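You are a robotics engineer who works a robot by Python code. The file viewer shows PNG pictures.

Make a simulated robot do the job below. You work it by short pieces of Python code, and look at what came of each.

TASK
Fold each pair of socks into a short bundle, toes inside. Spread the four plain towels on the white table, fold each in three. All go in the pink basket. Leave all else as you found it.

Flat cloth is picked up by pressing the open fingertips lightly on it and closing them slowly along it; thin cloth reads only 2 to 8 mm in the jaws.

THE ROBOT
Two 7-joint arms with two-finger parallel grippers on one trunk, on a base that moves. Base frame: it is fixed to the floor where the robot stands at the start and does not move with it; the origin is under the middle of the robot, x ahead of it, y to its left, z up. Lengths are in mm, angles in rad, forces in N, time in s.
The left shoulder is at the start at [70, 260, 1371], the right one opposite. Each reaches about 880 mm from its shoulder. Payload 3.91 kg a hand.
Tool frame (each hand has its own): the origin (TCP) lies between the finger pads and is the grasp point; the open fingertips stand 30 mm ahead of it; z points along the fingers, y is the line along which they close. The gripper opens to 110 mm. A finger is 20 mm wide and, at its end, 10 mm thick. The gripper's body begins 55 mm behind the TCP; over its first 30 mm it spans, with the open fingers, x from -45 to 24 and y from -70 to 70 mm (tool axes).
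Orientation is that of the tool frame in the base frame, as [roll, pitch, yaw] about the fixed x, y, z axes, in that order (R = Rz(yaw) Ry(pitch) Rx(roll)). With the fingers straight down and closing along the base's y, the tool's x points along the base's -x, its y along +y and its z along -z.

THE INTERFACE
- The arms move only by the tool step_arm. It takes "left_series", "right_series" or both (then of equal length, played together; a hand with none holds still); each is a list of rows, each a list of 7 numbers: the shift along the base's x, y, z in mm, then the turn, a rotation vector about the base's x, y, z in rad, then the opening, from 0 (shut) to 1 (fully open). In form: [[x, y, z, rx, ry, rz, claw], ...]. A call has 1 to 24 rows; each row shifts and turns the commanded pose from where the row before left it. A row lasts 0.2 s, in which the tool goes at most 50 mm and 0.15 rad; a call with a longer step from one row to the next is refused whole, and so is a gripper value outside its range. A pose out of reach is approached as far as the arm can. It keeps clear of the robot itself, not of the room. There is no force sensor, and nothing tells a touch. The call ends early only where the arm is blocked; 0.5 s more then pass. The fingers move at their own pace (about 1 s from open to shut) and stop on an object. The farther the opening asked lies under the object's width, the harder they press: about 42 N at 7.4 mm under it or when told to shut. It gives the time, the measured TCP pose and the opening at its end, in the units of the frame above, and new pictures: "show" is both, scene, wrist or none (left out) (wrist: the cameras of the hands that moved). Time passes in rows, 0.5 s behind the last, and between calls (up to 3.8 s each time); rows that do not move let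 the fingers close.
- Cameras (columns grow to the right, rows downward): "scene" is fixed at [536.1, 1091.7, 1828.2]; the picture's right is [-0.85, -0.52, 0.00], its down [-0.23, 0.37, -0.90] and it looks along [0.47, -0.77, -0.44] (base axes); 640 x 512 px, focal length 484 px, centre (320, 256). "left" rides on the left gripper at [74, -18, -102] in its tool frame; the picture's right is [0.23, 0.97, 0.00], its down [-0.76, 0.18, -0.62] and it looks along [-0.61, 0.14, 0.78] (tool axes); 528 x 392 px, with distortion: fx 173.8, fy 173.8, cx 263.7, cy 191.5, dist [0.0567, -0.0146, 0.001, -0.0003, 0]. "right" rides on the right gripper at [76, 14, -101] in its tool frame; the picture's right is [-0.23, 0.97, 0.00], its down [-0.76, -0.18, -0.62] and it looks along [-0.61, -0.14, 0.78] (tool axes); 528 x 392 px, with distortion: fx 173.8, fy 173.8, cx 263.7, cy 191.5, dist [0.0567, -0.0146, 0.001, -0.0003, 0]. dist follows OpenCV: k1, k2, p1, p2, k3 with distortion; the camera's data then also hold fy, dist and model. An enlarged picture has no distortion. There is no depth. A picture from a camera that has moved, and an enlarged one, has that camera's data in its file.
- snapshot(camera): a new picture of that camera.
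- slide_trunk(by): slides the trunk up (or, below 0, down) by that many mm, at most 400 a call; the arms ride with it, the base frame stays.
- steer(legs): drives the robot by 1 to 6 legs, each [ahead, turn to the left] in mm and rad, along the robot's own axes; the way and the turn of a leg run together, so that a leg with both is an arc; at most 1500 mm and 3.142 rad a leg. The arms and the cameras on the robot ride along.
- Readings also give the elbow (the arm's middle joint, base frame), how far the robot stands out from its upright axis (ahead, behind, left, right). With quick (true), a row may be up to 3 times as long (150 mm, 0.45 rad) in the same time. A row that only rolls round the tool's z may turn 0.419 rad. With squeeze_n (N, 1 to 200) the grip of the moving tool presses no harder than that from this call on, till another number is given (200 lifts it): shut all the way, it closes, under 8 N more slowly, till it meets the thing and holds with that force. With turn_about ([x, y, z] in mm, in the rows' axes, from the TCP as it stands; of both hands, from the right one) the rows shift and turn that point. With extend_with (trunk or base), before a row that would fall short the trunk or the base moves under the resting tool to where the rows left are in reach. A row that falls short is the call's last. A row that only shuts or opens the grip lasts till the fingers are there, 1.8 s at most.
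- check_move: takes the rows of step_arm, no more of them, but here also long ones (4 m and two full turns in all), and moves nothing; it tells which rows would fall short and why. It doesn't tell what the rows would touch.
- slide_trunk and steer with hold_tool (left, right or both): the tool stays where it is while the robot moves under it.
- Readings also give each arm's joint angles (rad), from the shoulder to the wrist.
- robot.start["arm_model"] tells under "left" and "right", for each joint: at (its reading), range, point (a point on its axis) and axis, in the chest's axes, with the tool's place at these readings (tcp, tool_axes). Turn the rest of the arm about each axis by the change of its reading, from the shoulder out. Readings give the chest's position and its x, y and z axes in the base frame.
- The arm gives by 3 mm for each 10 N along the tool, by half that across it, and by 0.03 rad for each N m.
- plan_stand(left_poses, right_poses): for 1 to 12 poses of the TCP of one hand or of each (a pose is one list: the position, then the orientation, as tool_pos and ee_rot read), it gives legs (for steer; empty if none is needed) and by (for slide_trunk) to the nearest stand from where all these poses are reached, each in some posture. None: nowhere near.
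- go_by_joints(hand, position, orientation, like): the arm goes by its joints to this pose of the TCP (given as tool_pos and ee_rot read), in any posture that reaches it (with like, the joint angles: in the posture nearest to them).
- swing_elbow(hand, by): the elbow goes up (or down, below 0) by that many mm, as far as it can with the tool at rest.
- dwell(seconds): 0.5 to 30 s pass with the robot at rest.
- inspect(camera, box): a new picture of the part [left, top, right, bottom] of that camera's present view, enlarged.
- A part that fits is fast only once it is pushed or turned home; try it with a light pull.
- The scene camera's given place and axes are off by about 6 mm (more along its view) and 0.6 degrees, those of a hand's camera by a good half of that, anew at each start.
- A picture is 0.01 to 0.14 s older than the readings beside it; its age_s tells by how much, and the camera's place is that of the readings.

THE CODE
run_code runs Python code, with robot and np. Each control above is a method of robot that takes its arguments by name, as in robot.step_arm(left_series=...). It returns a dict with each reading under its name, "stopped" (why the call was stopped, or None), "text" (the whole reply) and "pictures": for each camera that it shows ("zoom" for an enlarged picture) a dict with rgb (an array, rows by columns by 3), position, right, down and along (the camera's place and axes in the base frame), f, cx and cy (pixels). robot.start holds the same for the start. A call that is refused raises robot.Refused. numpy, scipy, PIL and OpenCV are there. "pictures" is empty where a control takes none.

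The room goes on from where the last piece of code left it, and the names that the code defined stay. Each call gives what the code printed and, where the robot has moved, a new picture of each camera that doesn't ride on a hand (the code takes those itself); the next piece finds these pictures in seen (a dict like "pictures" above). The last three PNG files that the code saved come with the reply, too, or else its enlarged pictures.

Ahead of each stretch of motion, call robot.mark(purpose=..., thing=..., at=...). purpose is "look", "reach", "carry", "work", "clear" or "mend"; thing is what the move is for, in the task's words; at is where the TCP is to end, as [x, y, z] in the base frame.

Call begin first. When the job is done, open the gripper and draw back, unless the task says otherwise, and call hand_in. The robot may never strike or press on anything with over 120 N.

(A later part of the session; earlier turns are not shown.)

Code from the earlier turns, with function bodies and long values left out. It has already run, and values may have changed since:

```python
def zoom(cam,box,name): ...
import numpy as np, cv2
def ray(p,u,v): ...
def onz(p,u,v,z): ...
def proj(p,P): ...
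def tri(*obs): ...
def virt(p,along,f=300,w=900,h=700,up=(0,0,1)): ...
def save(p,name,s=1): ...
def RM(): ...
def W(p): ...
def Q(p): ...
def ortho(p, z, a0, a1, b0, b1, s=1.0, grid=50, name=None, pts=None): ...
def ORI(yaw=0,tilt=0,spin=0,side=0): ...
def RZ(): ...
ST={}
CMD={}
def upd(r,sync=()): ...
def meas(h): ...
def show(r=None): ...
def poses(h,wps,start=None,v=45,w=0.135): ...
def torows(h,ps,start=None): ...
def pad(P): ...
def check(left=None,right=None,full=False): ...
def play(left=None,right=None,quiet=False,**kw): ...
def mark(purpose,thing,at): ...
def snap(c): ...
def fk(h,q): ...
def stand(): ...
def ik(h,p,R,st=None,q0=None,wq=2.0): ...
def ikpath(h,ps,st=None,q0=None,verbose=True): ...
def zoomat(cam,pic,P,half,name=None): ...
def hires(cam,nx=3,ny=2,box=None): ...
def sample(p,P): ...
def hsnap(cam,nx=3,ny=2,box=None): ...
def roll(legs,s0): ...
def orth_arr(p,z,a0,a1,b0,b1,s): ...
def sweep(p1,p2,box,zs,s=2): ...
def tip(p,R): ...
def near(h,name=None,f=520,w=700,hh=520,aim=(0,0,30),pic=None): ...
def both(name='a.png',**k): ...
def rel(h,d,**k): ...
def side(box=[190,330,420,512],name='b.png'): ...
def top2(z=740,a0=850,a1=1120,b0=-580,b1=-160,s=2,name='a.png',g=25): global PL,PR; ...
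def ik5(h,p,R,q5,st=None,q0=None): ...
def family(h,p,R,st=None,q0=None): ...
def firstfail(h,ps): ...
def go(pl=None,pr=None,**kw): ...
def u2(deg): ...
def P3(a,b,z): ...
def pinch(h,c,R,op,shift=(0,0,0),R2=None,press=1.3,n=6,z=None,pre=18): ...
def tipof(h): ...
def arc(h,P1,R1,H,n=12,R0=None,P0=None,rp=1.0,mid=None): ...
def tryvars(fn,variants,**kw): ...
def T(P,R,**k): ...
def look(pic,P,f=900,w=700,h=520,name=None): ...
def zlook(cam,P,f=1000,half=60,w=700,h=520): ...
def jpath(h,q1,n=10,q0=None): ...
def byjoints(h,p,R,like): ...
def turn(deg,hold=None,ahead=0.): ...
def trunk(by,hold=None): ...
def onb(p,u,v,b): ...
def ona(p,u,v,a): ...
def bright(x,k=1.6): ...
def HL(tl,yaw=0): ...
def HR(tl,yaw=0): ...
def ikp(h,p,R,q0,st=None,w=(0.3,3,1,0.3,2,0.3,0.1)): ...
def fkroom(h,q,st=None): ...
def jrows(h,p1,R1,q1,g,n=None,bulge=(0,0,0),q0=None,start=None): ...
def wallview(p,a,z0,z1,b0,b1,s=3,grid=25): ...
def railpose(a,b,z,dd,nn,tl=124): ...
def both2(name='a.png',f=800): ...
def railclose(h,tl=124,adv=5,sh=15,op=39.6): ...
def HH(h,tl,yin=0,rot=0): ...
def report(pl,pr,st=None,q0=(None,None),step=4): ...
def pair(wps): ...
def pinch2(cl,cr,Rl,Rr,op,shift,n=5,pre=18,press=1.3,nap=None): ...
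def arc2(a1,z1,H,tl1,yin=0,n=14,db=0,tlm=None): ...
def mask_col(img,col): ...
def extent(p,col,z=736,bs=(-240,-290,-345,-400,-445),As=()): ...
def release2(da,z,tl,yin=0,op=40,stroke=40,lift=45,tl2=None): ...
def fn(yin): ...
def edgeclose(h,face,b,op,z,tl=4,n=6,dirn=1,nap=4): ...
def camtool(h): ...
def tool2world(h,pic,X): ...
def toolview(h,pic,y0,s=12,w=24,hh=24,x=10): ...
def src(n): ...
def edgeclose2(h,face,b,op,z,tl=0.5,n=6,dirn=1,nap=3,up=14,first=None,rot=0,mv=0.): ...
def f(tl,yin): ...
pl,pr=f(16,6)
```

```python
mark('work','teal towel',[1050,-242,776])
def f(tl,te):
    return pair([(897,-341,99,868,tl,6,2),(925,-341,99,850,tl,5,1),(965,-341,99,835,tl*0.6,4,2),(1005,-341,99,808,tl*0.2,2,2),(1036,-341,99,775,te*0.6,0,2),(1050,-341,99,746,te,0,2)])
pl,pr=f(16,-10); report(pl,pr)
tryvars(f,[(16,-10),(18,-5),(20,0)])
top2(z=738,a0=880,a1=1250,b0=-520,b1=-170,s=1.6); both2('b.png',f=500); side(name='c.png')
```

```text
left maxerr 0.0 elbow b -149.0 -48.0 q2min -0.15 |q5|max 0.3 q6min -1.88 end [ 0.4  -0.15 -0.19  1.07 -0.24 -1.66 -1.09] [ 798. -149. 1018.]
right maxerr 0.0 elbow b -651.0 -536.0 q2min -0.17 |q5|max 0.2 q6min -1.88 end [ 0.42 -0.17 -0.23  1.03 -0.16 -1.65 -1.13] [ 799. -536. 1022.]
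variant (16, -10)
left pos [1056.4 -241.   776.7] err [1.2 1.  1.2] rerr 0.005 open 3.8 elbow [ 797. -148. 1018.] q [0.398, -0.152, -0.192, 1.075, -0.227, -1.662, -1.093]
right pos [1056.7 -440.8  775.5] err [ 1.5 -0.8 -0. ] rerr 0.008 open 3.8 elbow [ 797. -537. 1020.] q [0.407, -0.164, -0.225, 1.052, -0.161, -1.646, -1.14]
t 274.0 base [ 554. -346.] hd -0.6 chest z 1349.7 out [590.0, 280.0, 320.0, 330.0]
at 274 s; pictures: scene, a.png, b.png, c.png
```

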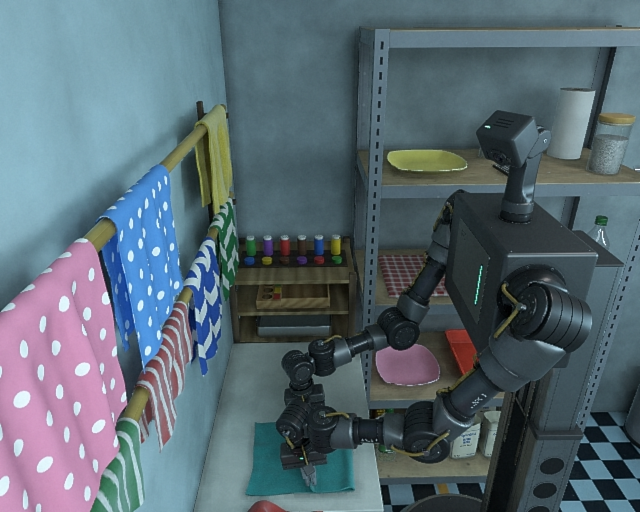

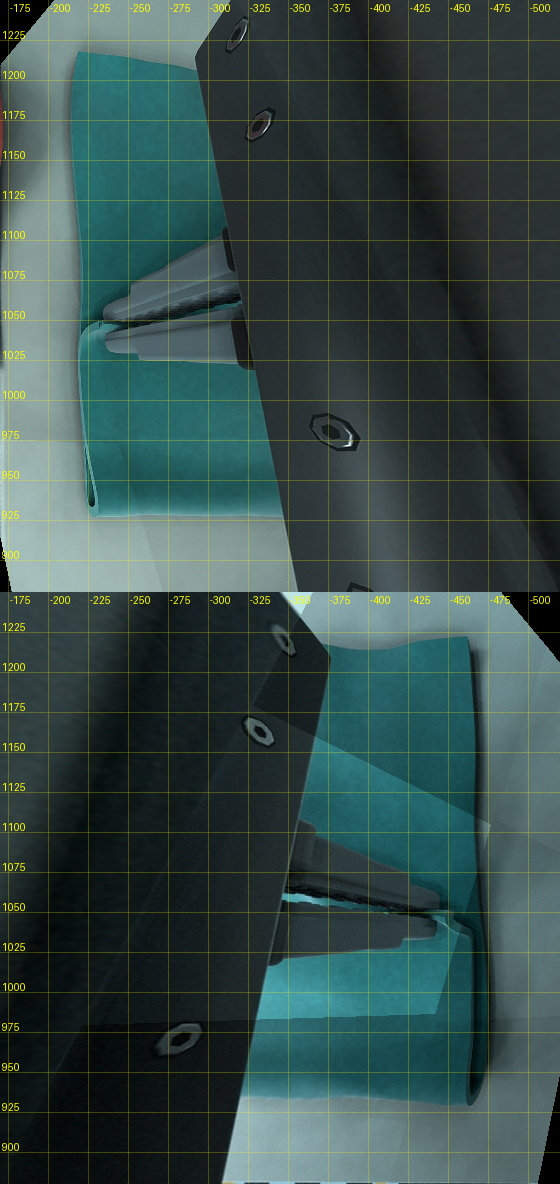

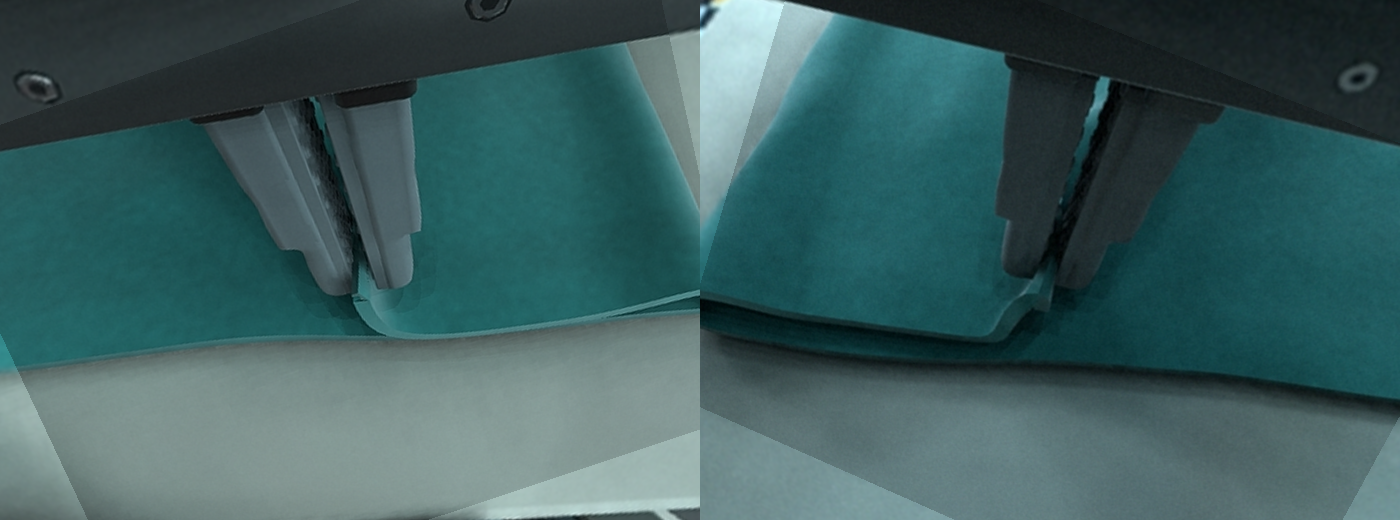

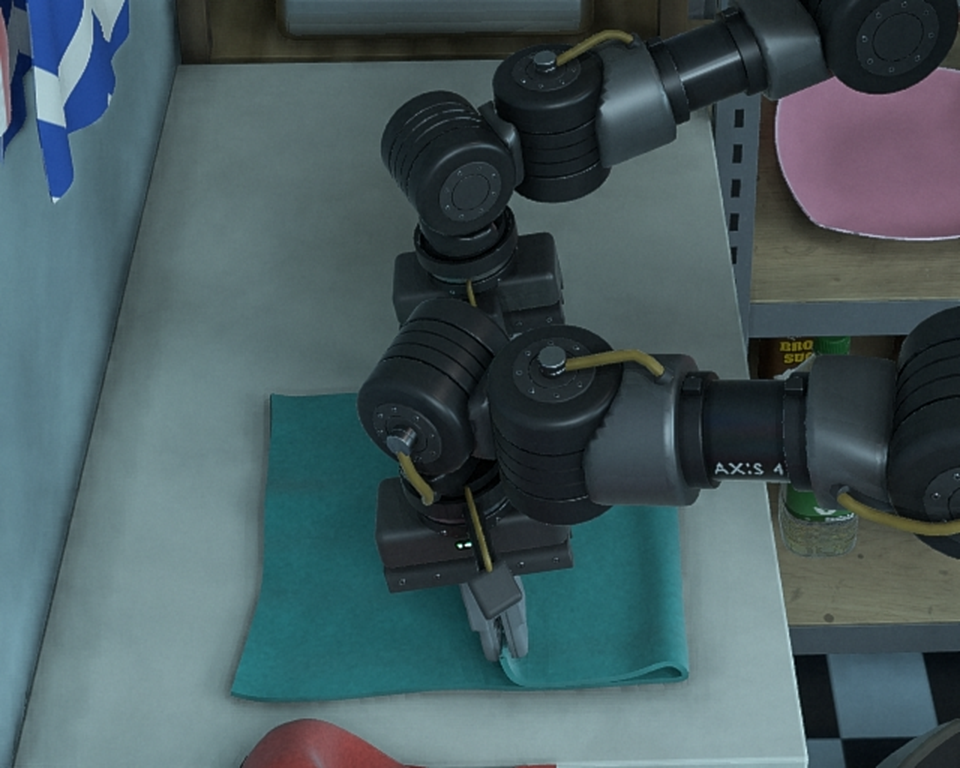

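```python
mark('clear','teal towel',[1150,-242,860])
pl,pr=pair([(1055,-341,99,746,-10,0,1,dict(g=0.15)),(1066,-341,99,746,-9,0,2,dict(g=0.3)),(1085,-341,99,752,-6,0,2,dict(g=0.41)),(1115,-341,99,790,0,0,2),(1135,-341,99,830,4,0,2)])
go(pl,pr)
top2(z=737,a0=880,a1=1260,b0=-520,b1=-170,s=1.6); both2('b.png',f=400); side(name='c.png')
```

```text
every row is in reach
left pos [1133.8 -241.   861. ] err [0.9 1.  1.1] rerr 0.005 open 45.1 elbow [ 828. -142. 1034.] q [0.489, -0.131, -0.225, 1.22, -0.241, -1.66, -1.066]
right pos [1134.3 -440.4  860.8] err [ 1.4 -0.4  0.9] rerr 0.007 open 44.8 elbow [ 830. -543. 1037.] q [0.504, -0.143, -0.271, 1.192, -0.166, -1.653, -1.101]
t 276.5 base [ 554. -346.] hd -0.6 chest z 1349.7 out [630.0, 280.0, 320.0, 320.0]
at 277 s; pictures: scene, a.png, b.png, c.png
```

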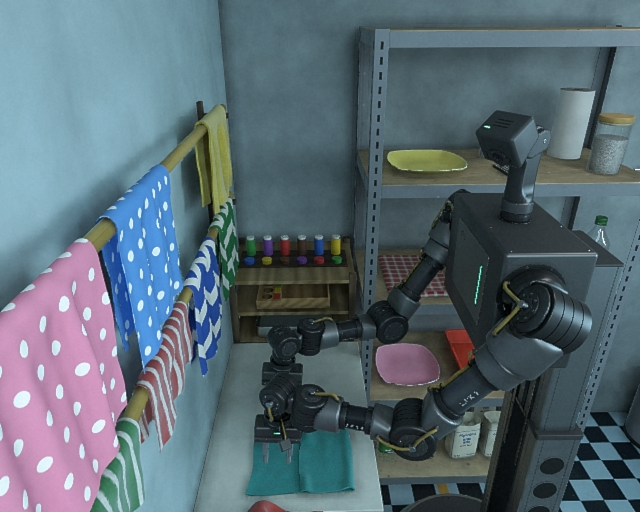

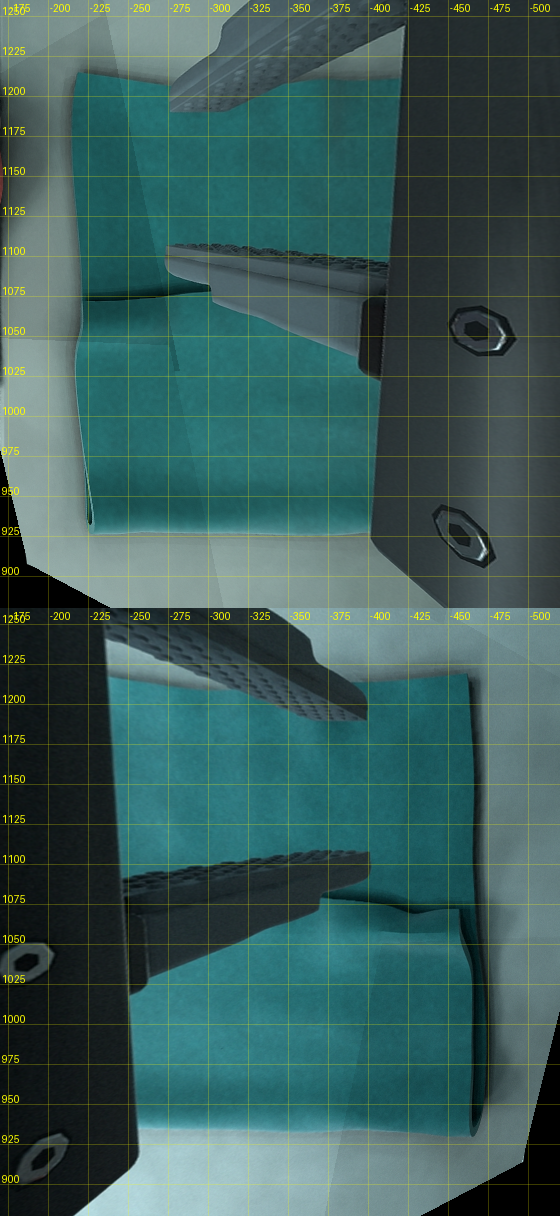

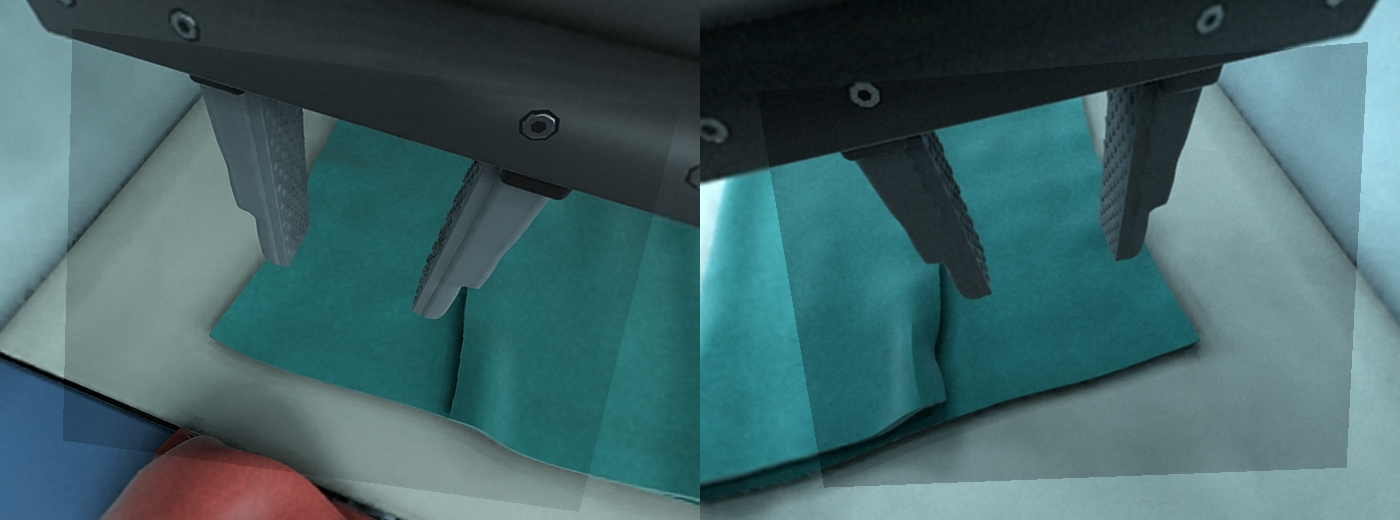

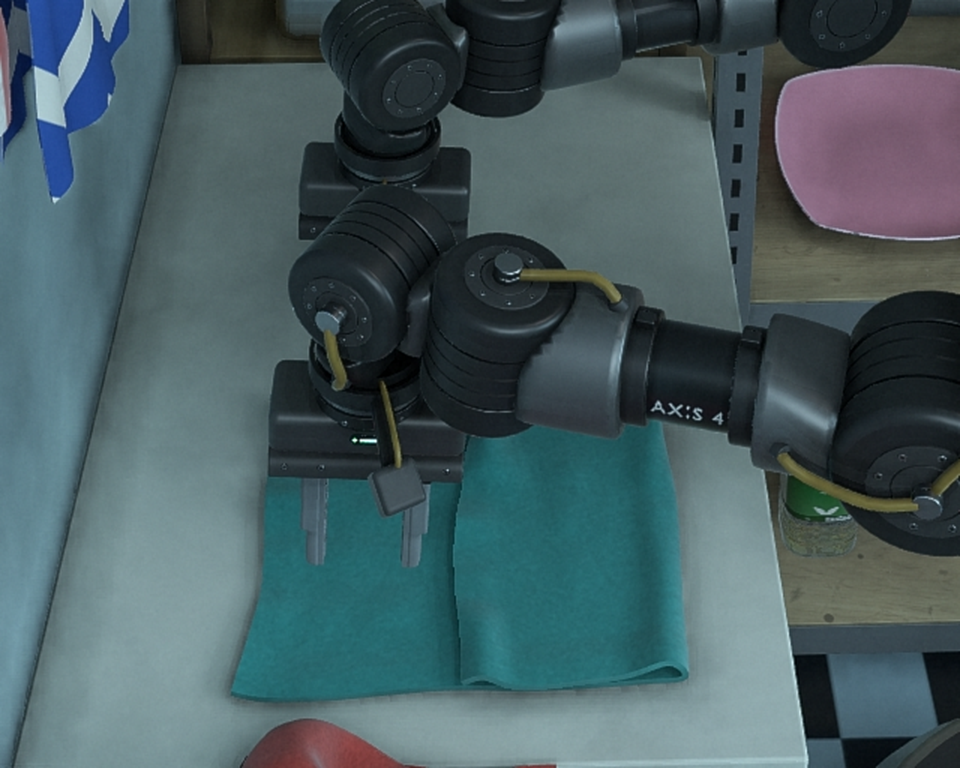

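```python
mark('reach','teal towel',[1188,-241,764])
trunk(-60)
pl=edgeclose2('left',1186,-240,45,734.0,tl=-1.5,up=14,nap=3)
pr=edgeclose2('right',1186,-441,45,734.0,tl=-1.5,up=14,nap=3)
print([ (np.round(p[0]+p[1].apply([0,s*p[2]*55,30]),1)) for p in pl[4:5] for s in(-1,1)])
go(pl[:5],pr[:5])
PLs,PRs=pl[5:],pr[5:]
both2('b.png',f=700)
```

```text
left pos [1133.5 -241.1  801.9] err [0. 0. 0.] rerr 0.000 open 45.1 elbow [ 828. -142.  974.] q [0.489, -0.131, -0.223, 1.22, -0.241, -1.66, -1.066]
right pos [1134.  -440.7  800.9] err [0. 0. 0.] rerr 0.000 open 44.8 elbow [ 829. -544.  978.] q [0.503, -0.143, -0.278, 1.192, -0.131, -1.651, -1.129]
t 277.9 base [ 554. -346.] hd -0.6 chest z 1290.4 out [630.0, 280.0, 320.0, 320.0]
[array([1186., -240.,  734.]), array([1231. , -240. ,  732.8])]
left hand would fall short: row 4, 5 (row 4: the arm is stretched; short by 3.0 mm and 0.0 rad; the last pose is in reach with the trunk moved by -150.0 mm; with extend_with the robot looks for a place from which the rows are in reach)
right hand would fall short: row 4, 5 (row 4: the arm is stretched; short by 6.0 mm and 0.0 rad; the last pose is in reach with the trunk moved by -150.0 mm; with extend_with the robot looks for a place from which the rows are in reach)
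Traceback (most recent call last):
  File "code120", line 6, in <module>
    go(pl[:5],pr[:5])
    ~~^^^^^^^^^^^^^^^
  File "code32", line 4, in go
    if 'every row' not in r['text']: raise RuntimeError('not in reach')
                                     ^^^^^^^^^^^^^^^^^^^^^^^^^^^^^^^^^^
RuntimeError: not in reach
at 278 s; pictures: scene
```

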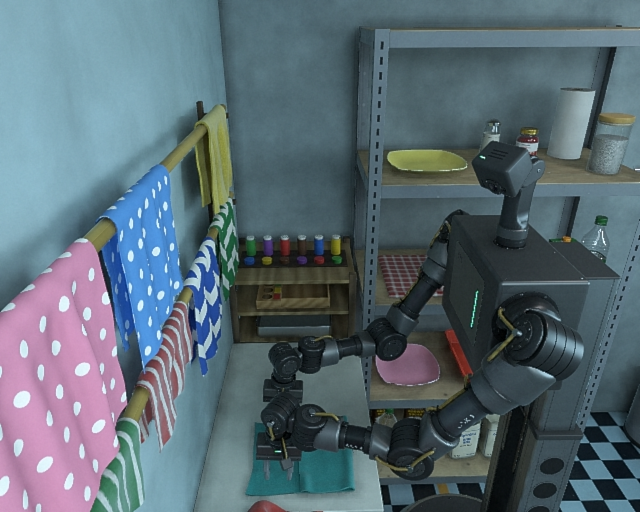

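```python
trunk(-45,'both')
pl=edgeclose2('left',1186,-240,45,734.0,tl=-1.5,up=14,nap=3)
pr=edgeclose2('right',1186,-441,45,734.0,tl=-1.5,up=14,nap=3)
go(pl[:5],pr[:5])
PLs,PRs=pl[5:],pr[5:]
both2('b.png',f=700)
```

```text
left pos [1133.5 -240.7  802. ] err [0. 0. 0.] rerr 0.000 open 45.1 elbow [ 829. -150.  932.] q [0.499, -0.155, -0.197, 1.344, -0.227, -1.799, -1.1]
right pos [1134.3 -440.6  801.2] err [0. 0. 0.] rerr 0.000 open 44.8 elbow [ 833. -539.  936.] q [0.515, -0.157, -0.26, 1.314, -0.122, -1.791, -1.15]
t 279.1 base [ 554. -346.] hd -0.6 chest z 1245.0 out [630.0, 280.0, 320.0, 320.0]
every row is in reach
left pos [1208.8 -240.3  763.4] err [-0.5 -0.3 -0. ] rerr 0.001 open 45.1 elbow [ 924. -156. 1023.] q [0.85, -0.173, -0.162, 0.583, -0.178, -1.471, -1.152]
right pos [1208.6 -440.9  763.6] err [-0.6  0.1  0.2] rerr 0.006 open 44.8 elbow [ 923. -526. 1027.] q [0.86, -0.199, -0.169, 0.553, -0.108, -1.45, -1.21]
t 280.6 base [ 554. -346.] hd -0.6 chest z 1245.4 out [710.0, 280.0, 330.0, 330.0]
at 281 s; pictures: scene, b.png
```

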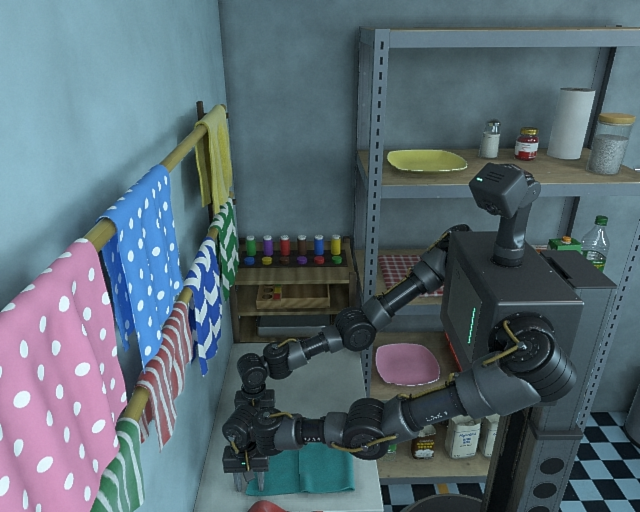

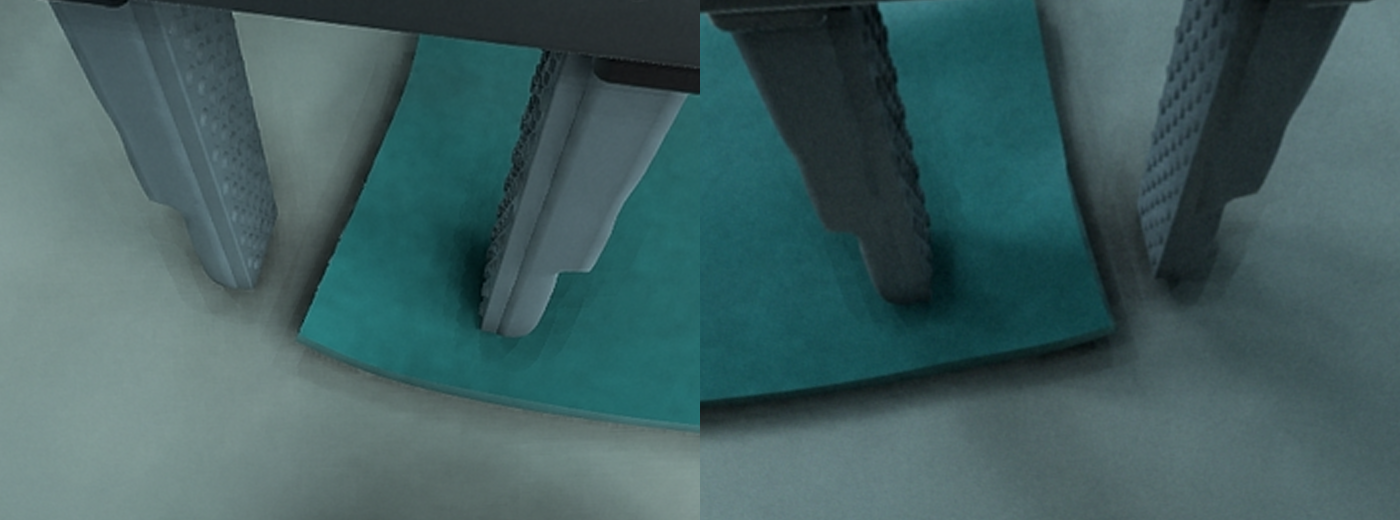

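```python
go(PLs,PRs)
both2('b.png',f=700)
```

```text
every row is in reach
left pos [1188.7 -240.6  764.7] err [-0.1 -0.6  0.8] rerr 0.007 open 3.2 elbow [ 897. -152.  990.] q [0.737, -0.162, -0.168, 0.806, -0.209, -1.576, -1.126]
right pos [1188.7 -441.   764.3] err [-0.1  0.   0.4] rerr 0.010 open 2.9 elbow [ 897. -530.  994.] q [0.745, -0.187, -0.185, 0.778, -0.129, -1.559, -1.187]
t 282.2 base [ 554. -346.] hd -0.6 chest z 1245.2 out [690.0, 280.0, 320.0, 330.0]
at 282 s; pictures: scene, b.png
```

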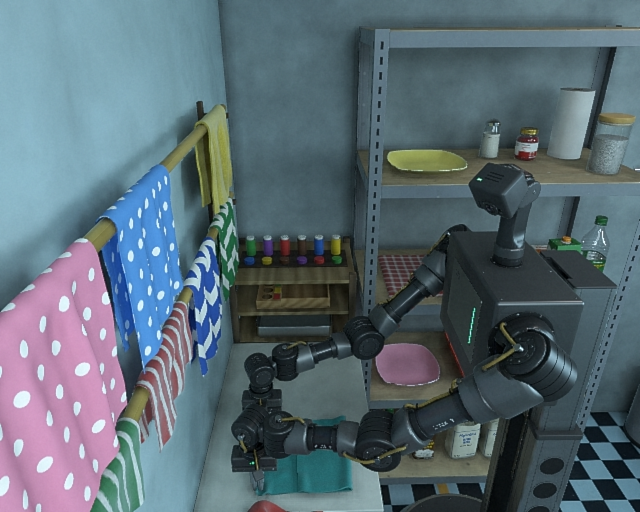

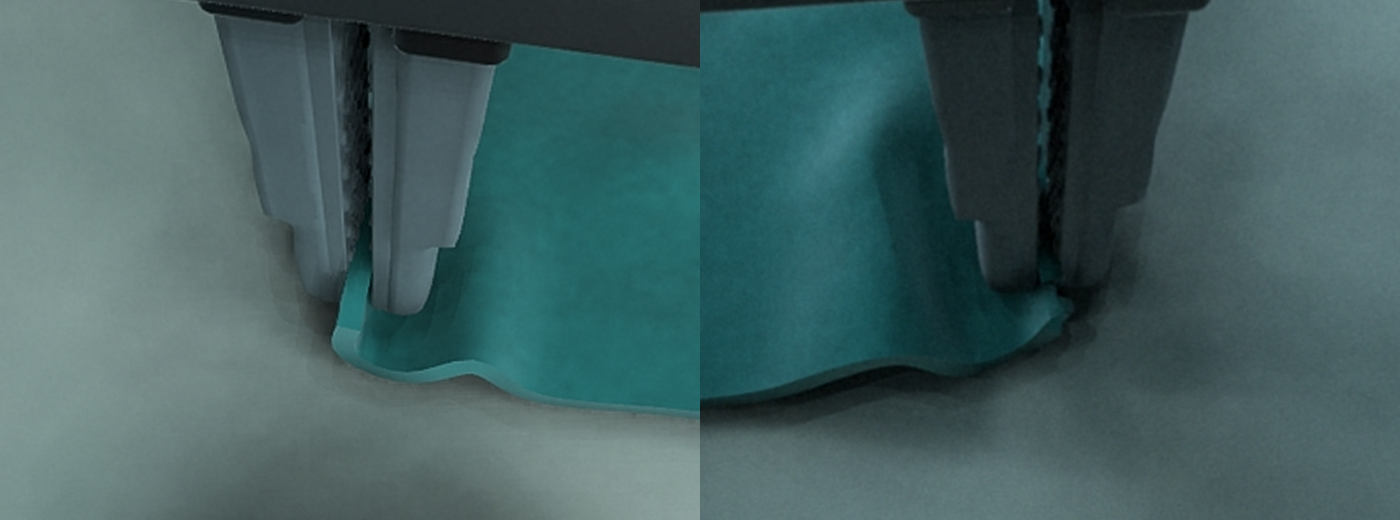

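```python
mark('work','teal towel',[955,-240,778])
def f(t1,te):
    return pair([(1185,-340.5,100,765,2,0,2),(1155,-340.5,100,810,t1*0.5,0,2),(1105,-340.5,100,838,t1,0,2),(1045,-340.5,100,830,(t1+te)/2,0,2),(998,-340.5,100,795,te,0,2),(972,-340.5,100,755,te,0,2)])
pl,pr=f(24,32); report(pl,pr)
tryvars(f,[(24,32),(28,36)])
top2(z=740,a0=880,a1=1160,b0=-520,b1=-170,s=2); both2('b.png',f=500); side(name='c.png')
```

```text
left maxerr 0.0 elbow b -152.0 49.0 q2min -0.16 |q5|max 0.42 q6min -1.79 end [ 0.34  0.44 -1.1   2.06 -0.42 -1.58  0.  ] [760.  49. 916.]
right maxerr 0.0 elbow b -735.0 -531.0 q2min -0.19 |q5|max 0.28 q6min -1.78 end [ 0.39  0.42 -1.19  2.04 -0.28 -1.58 -0.08] [ 766. -735.  920.]
variant (24, 32)
STOPPED: stopped in row 12 (right hand): the arm was blocked; the commanded pose is now the measured one
left pos [ 975.3 -242.2  813.7] err [19.2 -1.7 33.3] rerr 0.003 open 2.9 elbow [739.  24. 899.] q [0.262, 0.354, -0.897, 2.098, -0.363, -1.646, -0.257]
right pos [ 975.3 -438.8  814.2] err [19.2  1.7 33.8] rerr 0.010 open 2.6 elbow [ 747. -711.  902.] q [0.302, 0.351, -0.972, 2.082, -0.269, -1.646, -0.298]
t 285.0 base [ 554. -346.] hd -0.6 chest z 1244.9 out [450.0, 280.0, 440.0, 440.0]
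Traceback (most recent call last):
  File "code123", line 5, in <module>
    tryvars(f,[(24,32),(28,36)])
    ~~~~~~~^^^^^^^^^^^^^^^^^^^^^
  File "code35", line 9, in tryvars
    if 'every row' in t: print('variant',v); return play(pl,pr,**kw)
                                                    ~~~~^^^^^^^^^^^^
RuntimeError: stopped
at 285 s; pictures: scene
```

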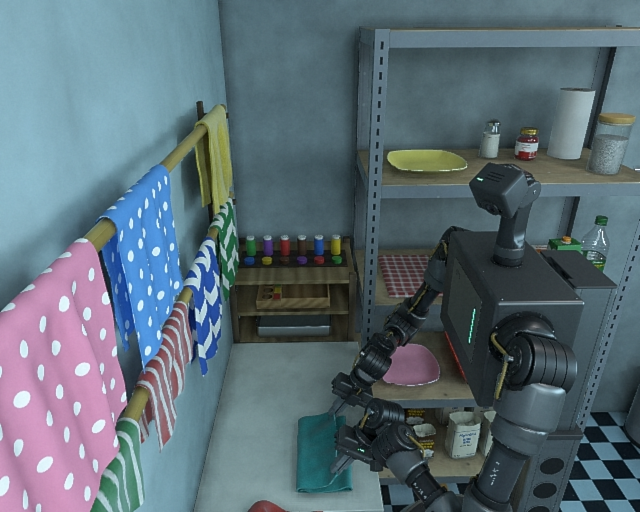

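```python
for h in CMD: print(h,CMD[h][0],tipof(h),CMD[h][2])
p=robot.inspect(camera='scene',box=[300,220,520,470])['pictures']['zoom']; save(p,'a.png',1.5)
both2('b.png',f=450); side(box=[260,340,440,512],name='c.png')
```

```text
left [ 975.33330765 -242.20055532  813.7       ] [ 991.30933735 -242.17689468  788.30775876] 0.0
right [ 975.29197965 -438.84411177  814.2       ] [ 991.29211329 -438.60404644  788.82406471] 0.0
at 286 s; pictures: a.png, b.png, c.png
```

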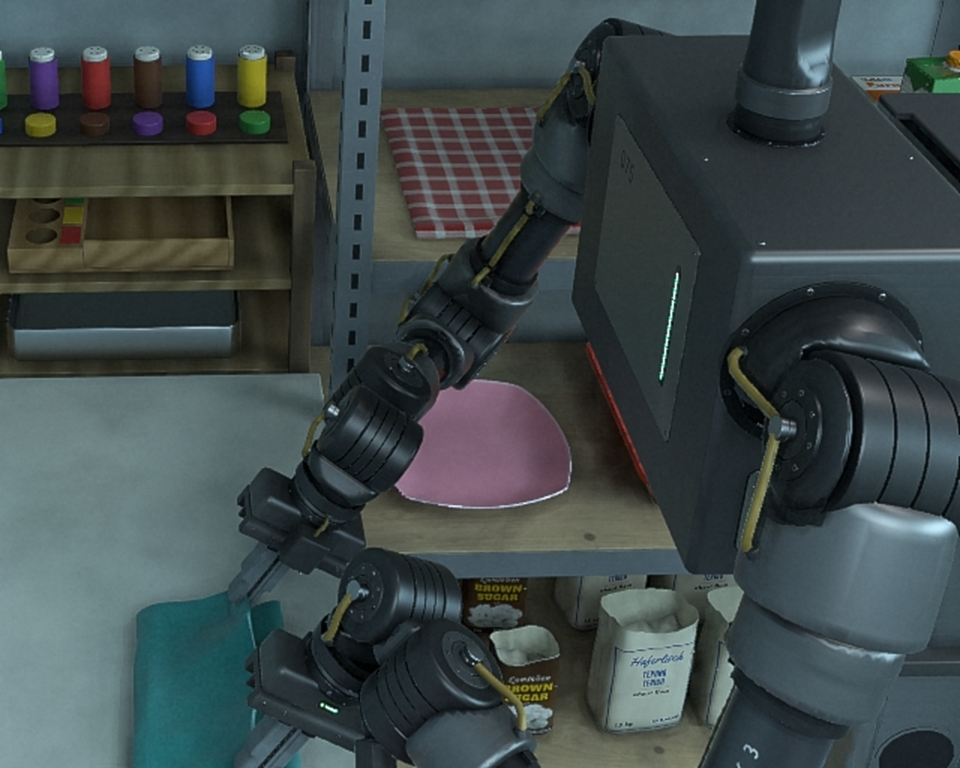

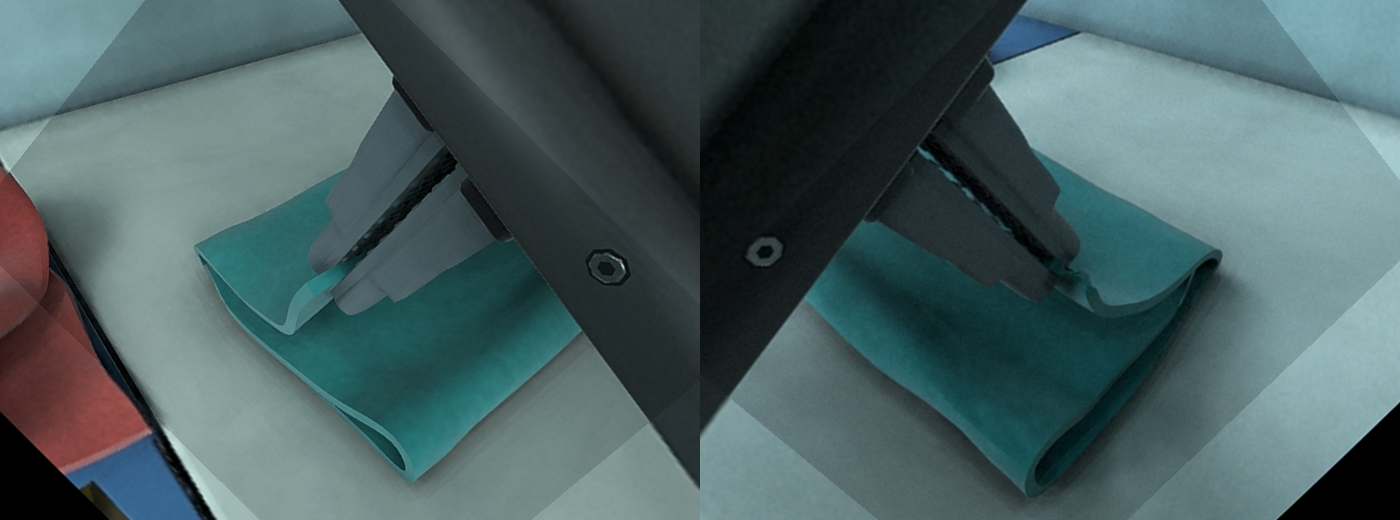

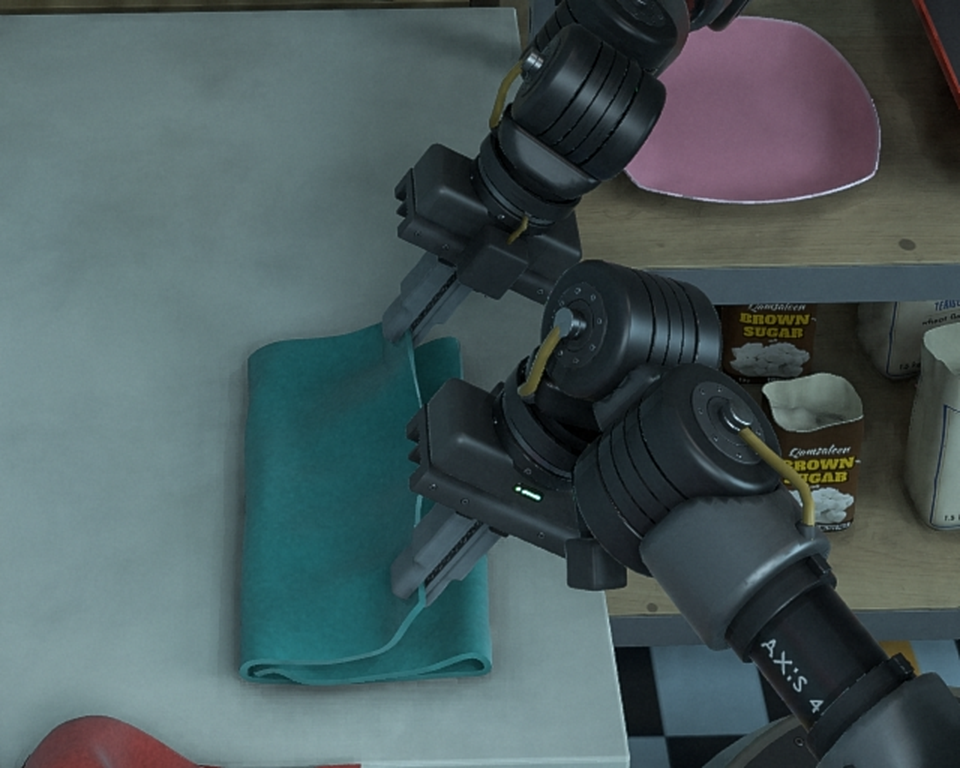

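```python
_play0=play
def play(left=None,right=None,quiet=False,elb=-690,**kw):
    if right:
        o=ikpath('right',right,None,None,verbose=False); E=np.array([x[2] for x in o]); e0=Q(np.array(ST['right_elbow'])) if 'right_elbow' in ST else E[0]
        bad=(E[:,1]<min(elb,e0[1]-1))&(E[:,0]<930)
        if bad.any(): raise RuntimeError('right elbow near shelf: %s'%E[bad].round()[[0,-1]])
    return _play0(left,right,quiet,**kw)
print([k for k in ST.keys()])
print(stand())
for tl,yin in [(32,0),(24,0),(18,0),(24,-8),(24,8),(32,-10),(32,10),(18,-8),(18,8)]:
    pl,pr=pair([(972,-340.5,100,755,tl,yin,4)]); print(tl,yin); report(None,pr)
```

```text
['stopped', 'time_s', 'left_tool_pos', 'left_ee_rot', 'left_opening', 'left_joint angles', 'left_elbow', 'right_tool_pos', 'right_ee_rot', 'right_opening', 'right_joint angles', 'right_elbow', 'trunk travel left (down, up)', 'robot x, y, heading', 'stands out', 'chest position', 'chest axes', 'arm_model', "left joints allow a turn about the tool's z of", "right joints allow a turn about the tool's z of", 'stopped in row 12 (right hand)']
(np.float64(552.764626203724), np.float64(-345.4807057099676), np.float64(-0.5570676931608153), np.float64(1244.9))
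32 0
right maxerr 0.0 elbow b -734.0 -718.0 q2min 0.37 |q5|max 0.3 q6min -1.63 end [ 0.39  0.42 -1.17  2.03 -0.3  -1.58 -0.07] [ 765. -734.  918.]
24 0
right maxerr 0.0 elbow b -704.0 -678.0 q2min 0.25 |q5|max 0.26 q6min -1.65 end [ 0.16  0.25 -0.8   2.01 -0.23 -1.65 -0.53] [ 699. -678.  880.]
18 0
right maxerr 0.0 elbow b -693.0 -635.0 q2min 0.12 |q5|max 0.24 q6min -1.74 end [ 0.1   0.12 -0.63  1.98 -0.19 -1.74 -0.75] [ 681. -635.  871.]
24 -8
right maxerr 0.0 elbow b -703.0 -679.0 q2min 0.25 |q5|max 0.26 q6min -1.71 end [ 0.21  0.25 -0.87  1.99 -0.23 -1.71 -0.45] [ 716. -679.  885.]
24 8
right maxerr 0.0 elbow b -704.0 -667.0 q2min 0.21 |q5|max 0.25 q6min -1.63 end [ 0.09  0.21 -0.69  2.03 -0.22 -1.6  -0.64] [ 675. -667.  874.]
32 -10
right maxerr 0.0 elbow b -717.0 -715.0 q2min 0.36 |q5|max 0.31 q6min -1.69 end [ 0.4   0.36 -1.19  2.   -0.31 -1.69 -0.05] [ 772. -715.  915.]
32 10
right maxerr 0.0 elbow b -745.0 -719.0 q2min 0.37 |q5|max 0.27 q6min -1.6 end [ 0.31  0.44 -1.07  2.06 -0.26 -1.46 -0.19] [ 740. -745.  912.]
18 -8
right maxerr 0.0 elbow b -692.0 -640.0 q2min 0.14 |q5|max 0.24 q6min -1.77 end [ 0.13  0.14 -0.69  1.97 -0.19 -1.77 -0.69] [ 694. -640.  874.]
18 8
right maxerr 0.0 elbow b -692.0 -624.0 q2min 0.09 |q5|max 0.24 q6min -1.71 end [ 0.05  0.09 -0.56  1.99 -0.18 -1.71 -0.84] [ 666. -624.  869.]
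at 286 s; pictures: none, as the robot has not moved
```

```python
def f(tl):
    return pair([(985,-340.5,100,775,24,0,2),(972,-340.5,100,754,tl,0,2),(968,-340.5,100,754,tl,0,1,dict(g=0.15)),(960,-340.5,100,756,tl,0,2,dict(g=0.32)),(962,-340.5,100,785,tl,0,2),(990,-340.5,104,812,tl+2,0,2)])
pl,pr=f(17); report(pl,pr)
mark('work','teal towel',[963,-240,783])
r=check(pl,pr)
```

```text
left maxerr 0.0 elbow b -86.0 -4.0 q2min 0.04 |q5|max 0.32 q6min -1.89 end [ 0.1   0.04 -0.47  2.1  -0.23 -1.89 -0.88] [692. -86. 871.]
right maxerr 0.0 elbow b -687.0 -611.0 q2min 0.05 |q5|max 0.23 q6min -1.89 end [ 0.15  0.05 -0.56  2.08 -0.16 -1.89 -0.87] [ 701. -611.  874.]
every row is in reach
at 286 s; pictures: scene
```

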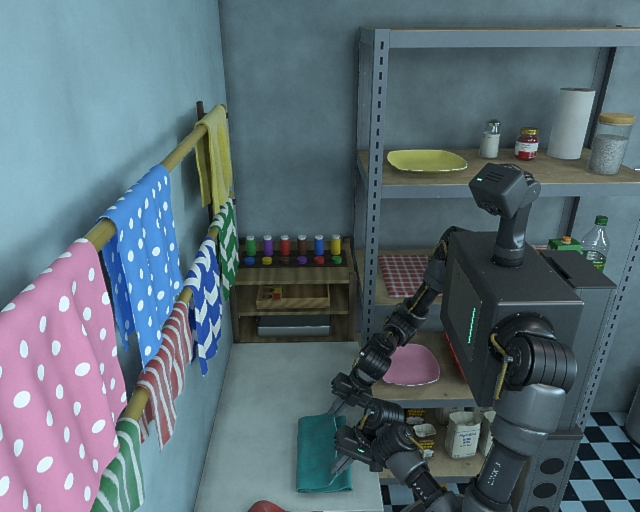

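```python
go(pl,pr)
top2(z=742,a0=880,a1=1160,b0=-520,b1=-170,s=2); both2('b.png',f=400); side(box=[260,340,440,512],name='c.png')
```

```text
every row is in reach
left pos [ 982.3 -235.3  839.9] err [ 2.1  1.2 -0.5] rerr 0.008 open 34.9 elbow [694. -84. 872.] q [0.108, 0.038, -0.478, 2.1, -0.236, -1.892, -0.874]
right pos [ 981.  -444.3  839.8] err [ 0.8  0.2 -0.6] rerr 0.005 open 34.6 elbow [ 701. -611.  874.] q [0.138, 0.063, -0.559, 2.086, -0.157, -1.887, -0.869]
t 288.2 base [ 554. -346.] hd -0.6 chest z 1245.0 out [460.0, 280.0, 330.0, 340.0]
at 288 s; pictures: scene, a.png, b.png, c.png
```

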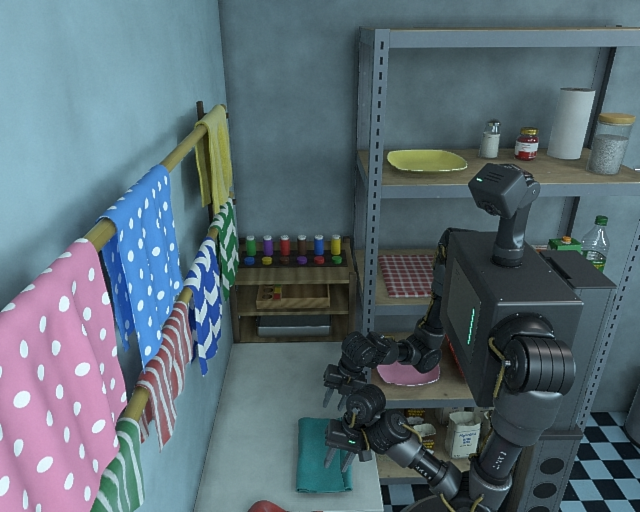

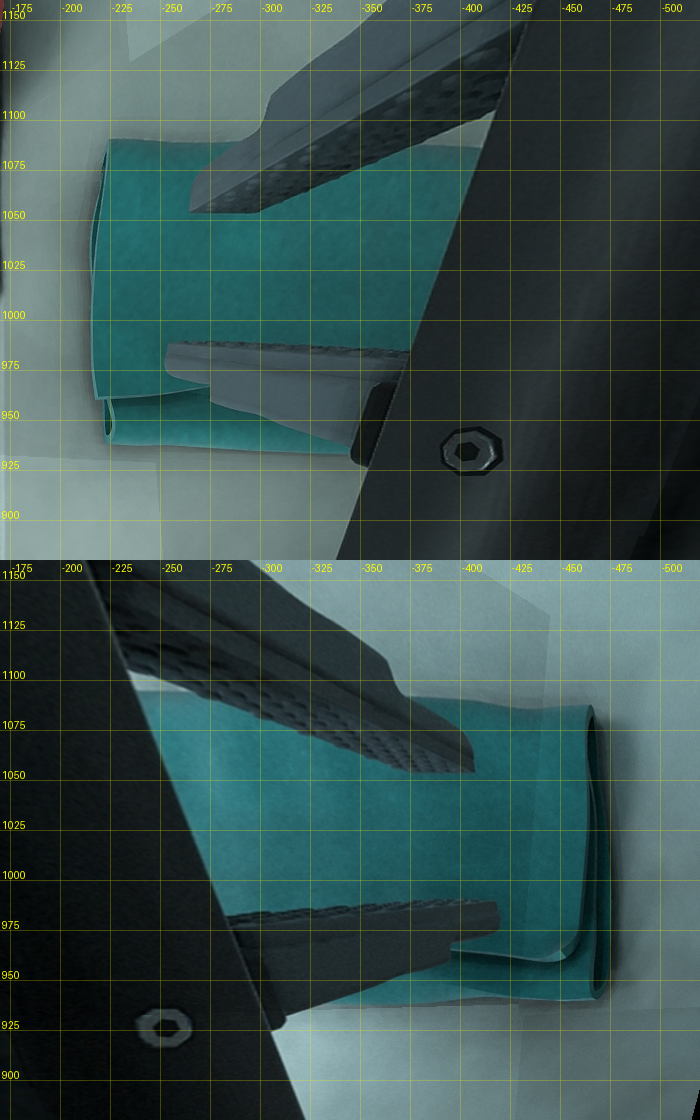

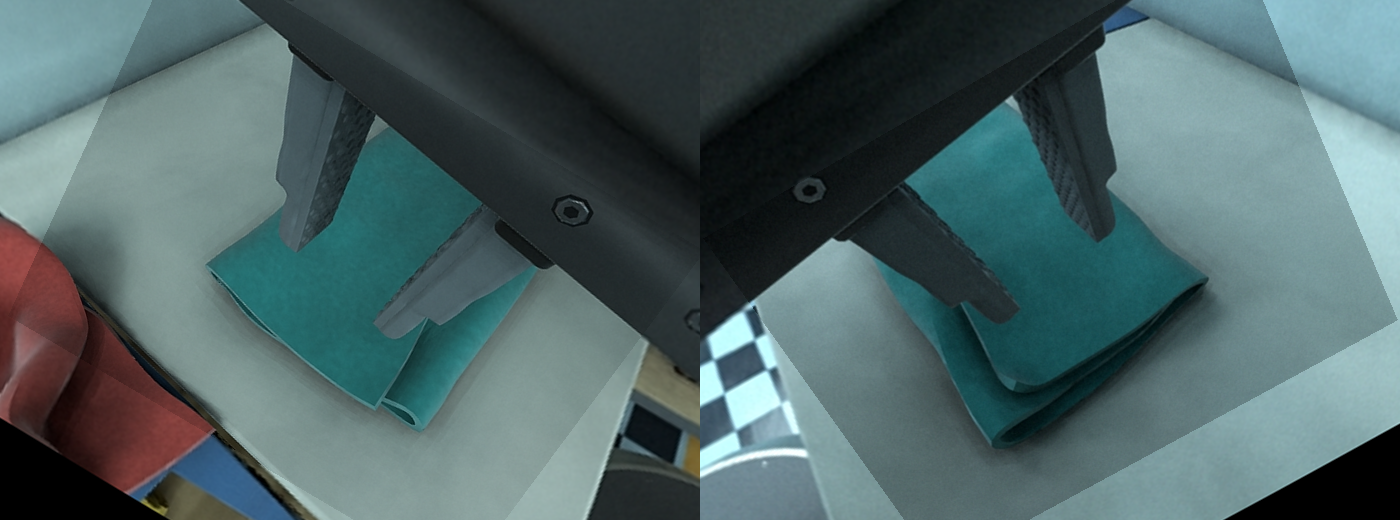

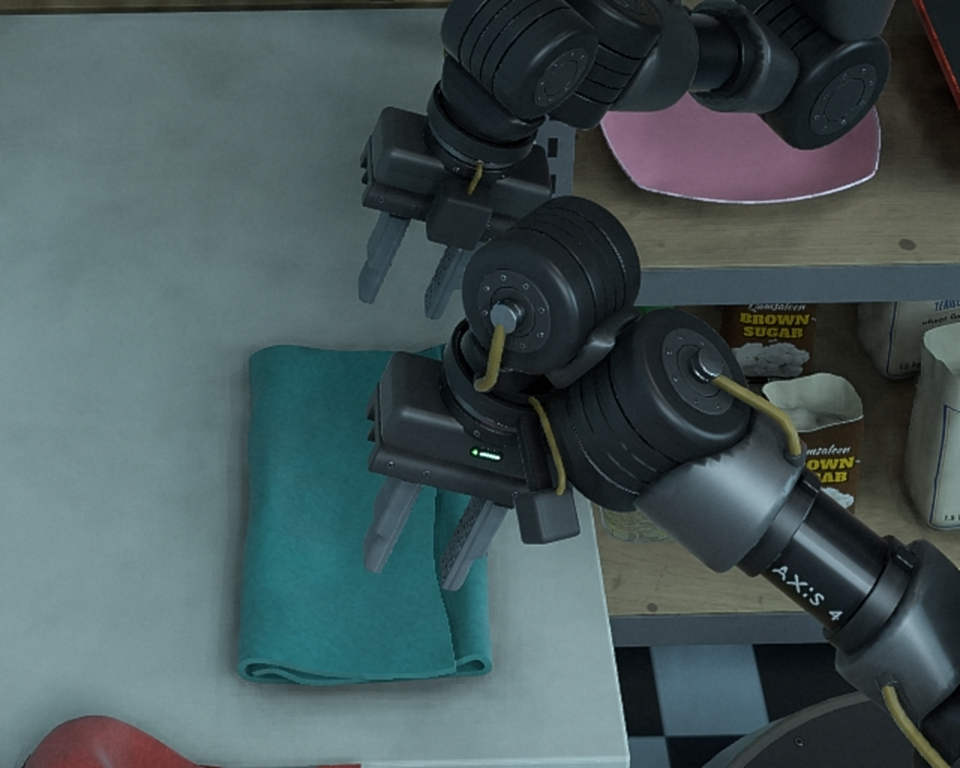

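```python
v1=zlook('left',P3(1012,-220,740),f=1000,half=55,w=1000,h=700); save(v1,'a.png')
v2=zlook('right',P3(1012,-466,740),f=1000,half=55,w=1000,h=700); save(v2,'b.png')
p=robot.inspect(camera='scene',box=[290,465,360,505])['pictures']['zoom']; save(p,'c.png',1.5)
```

```text
at 288 s; pictures: a.png, b.png, c.png
```

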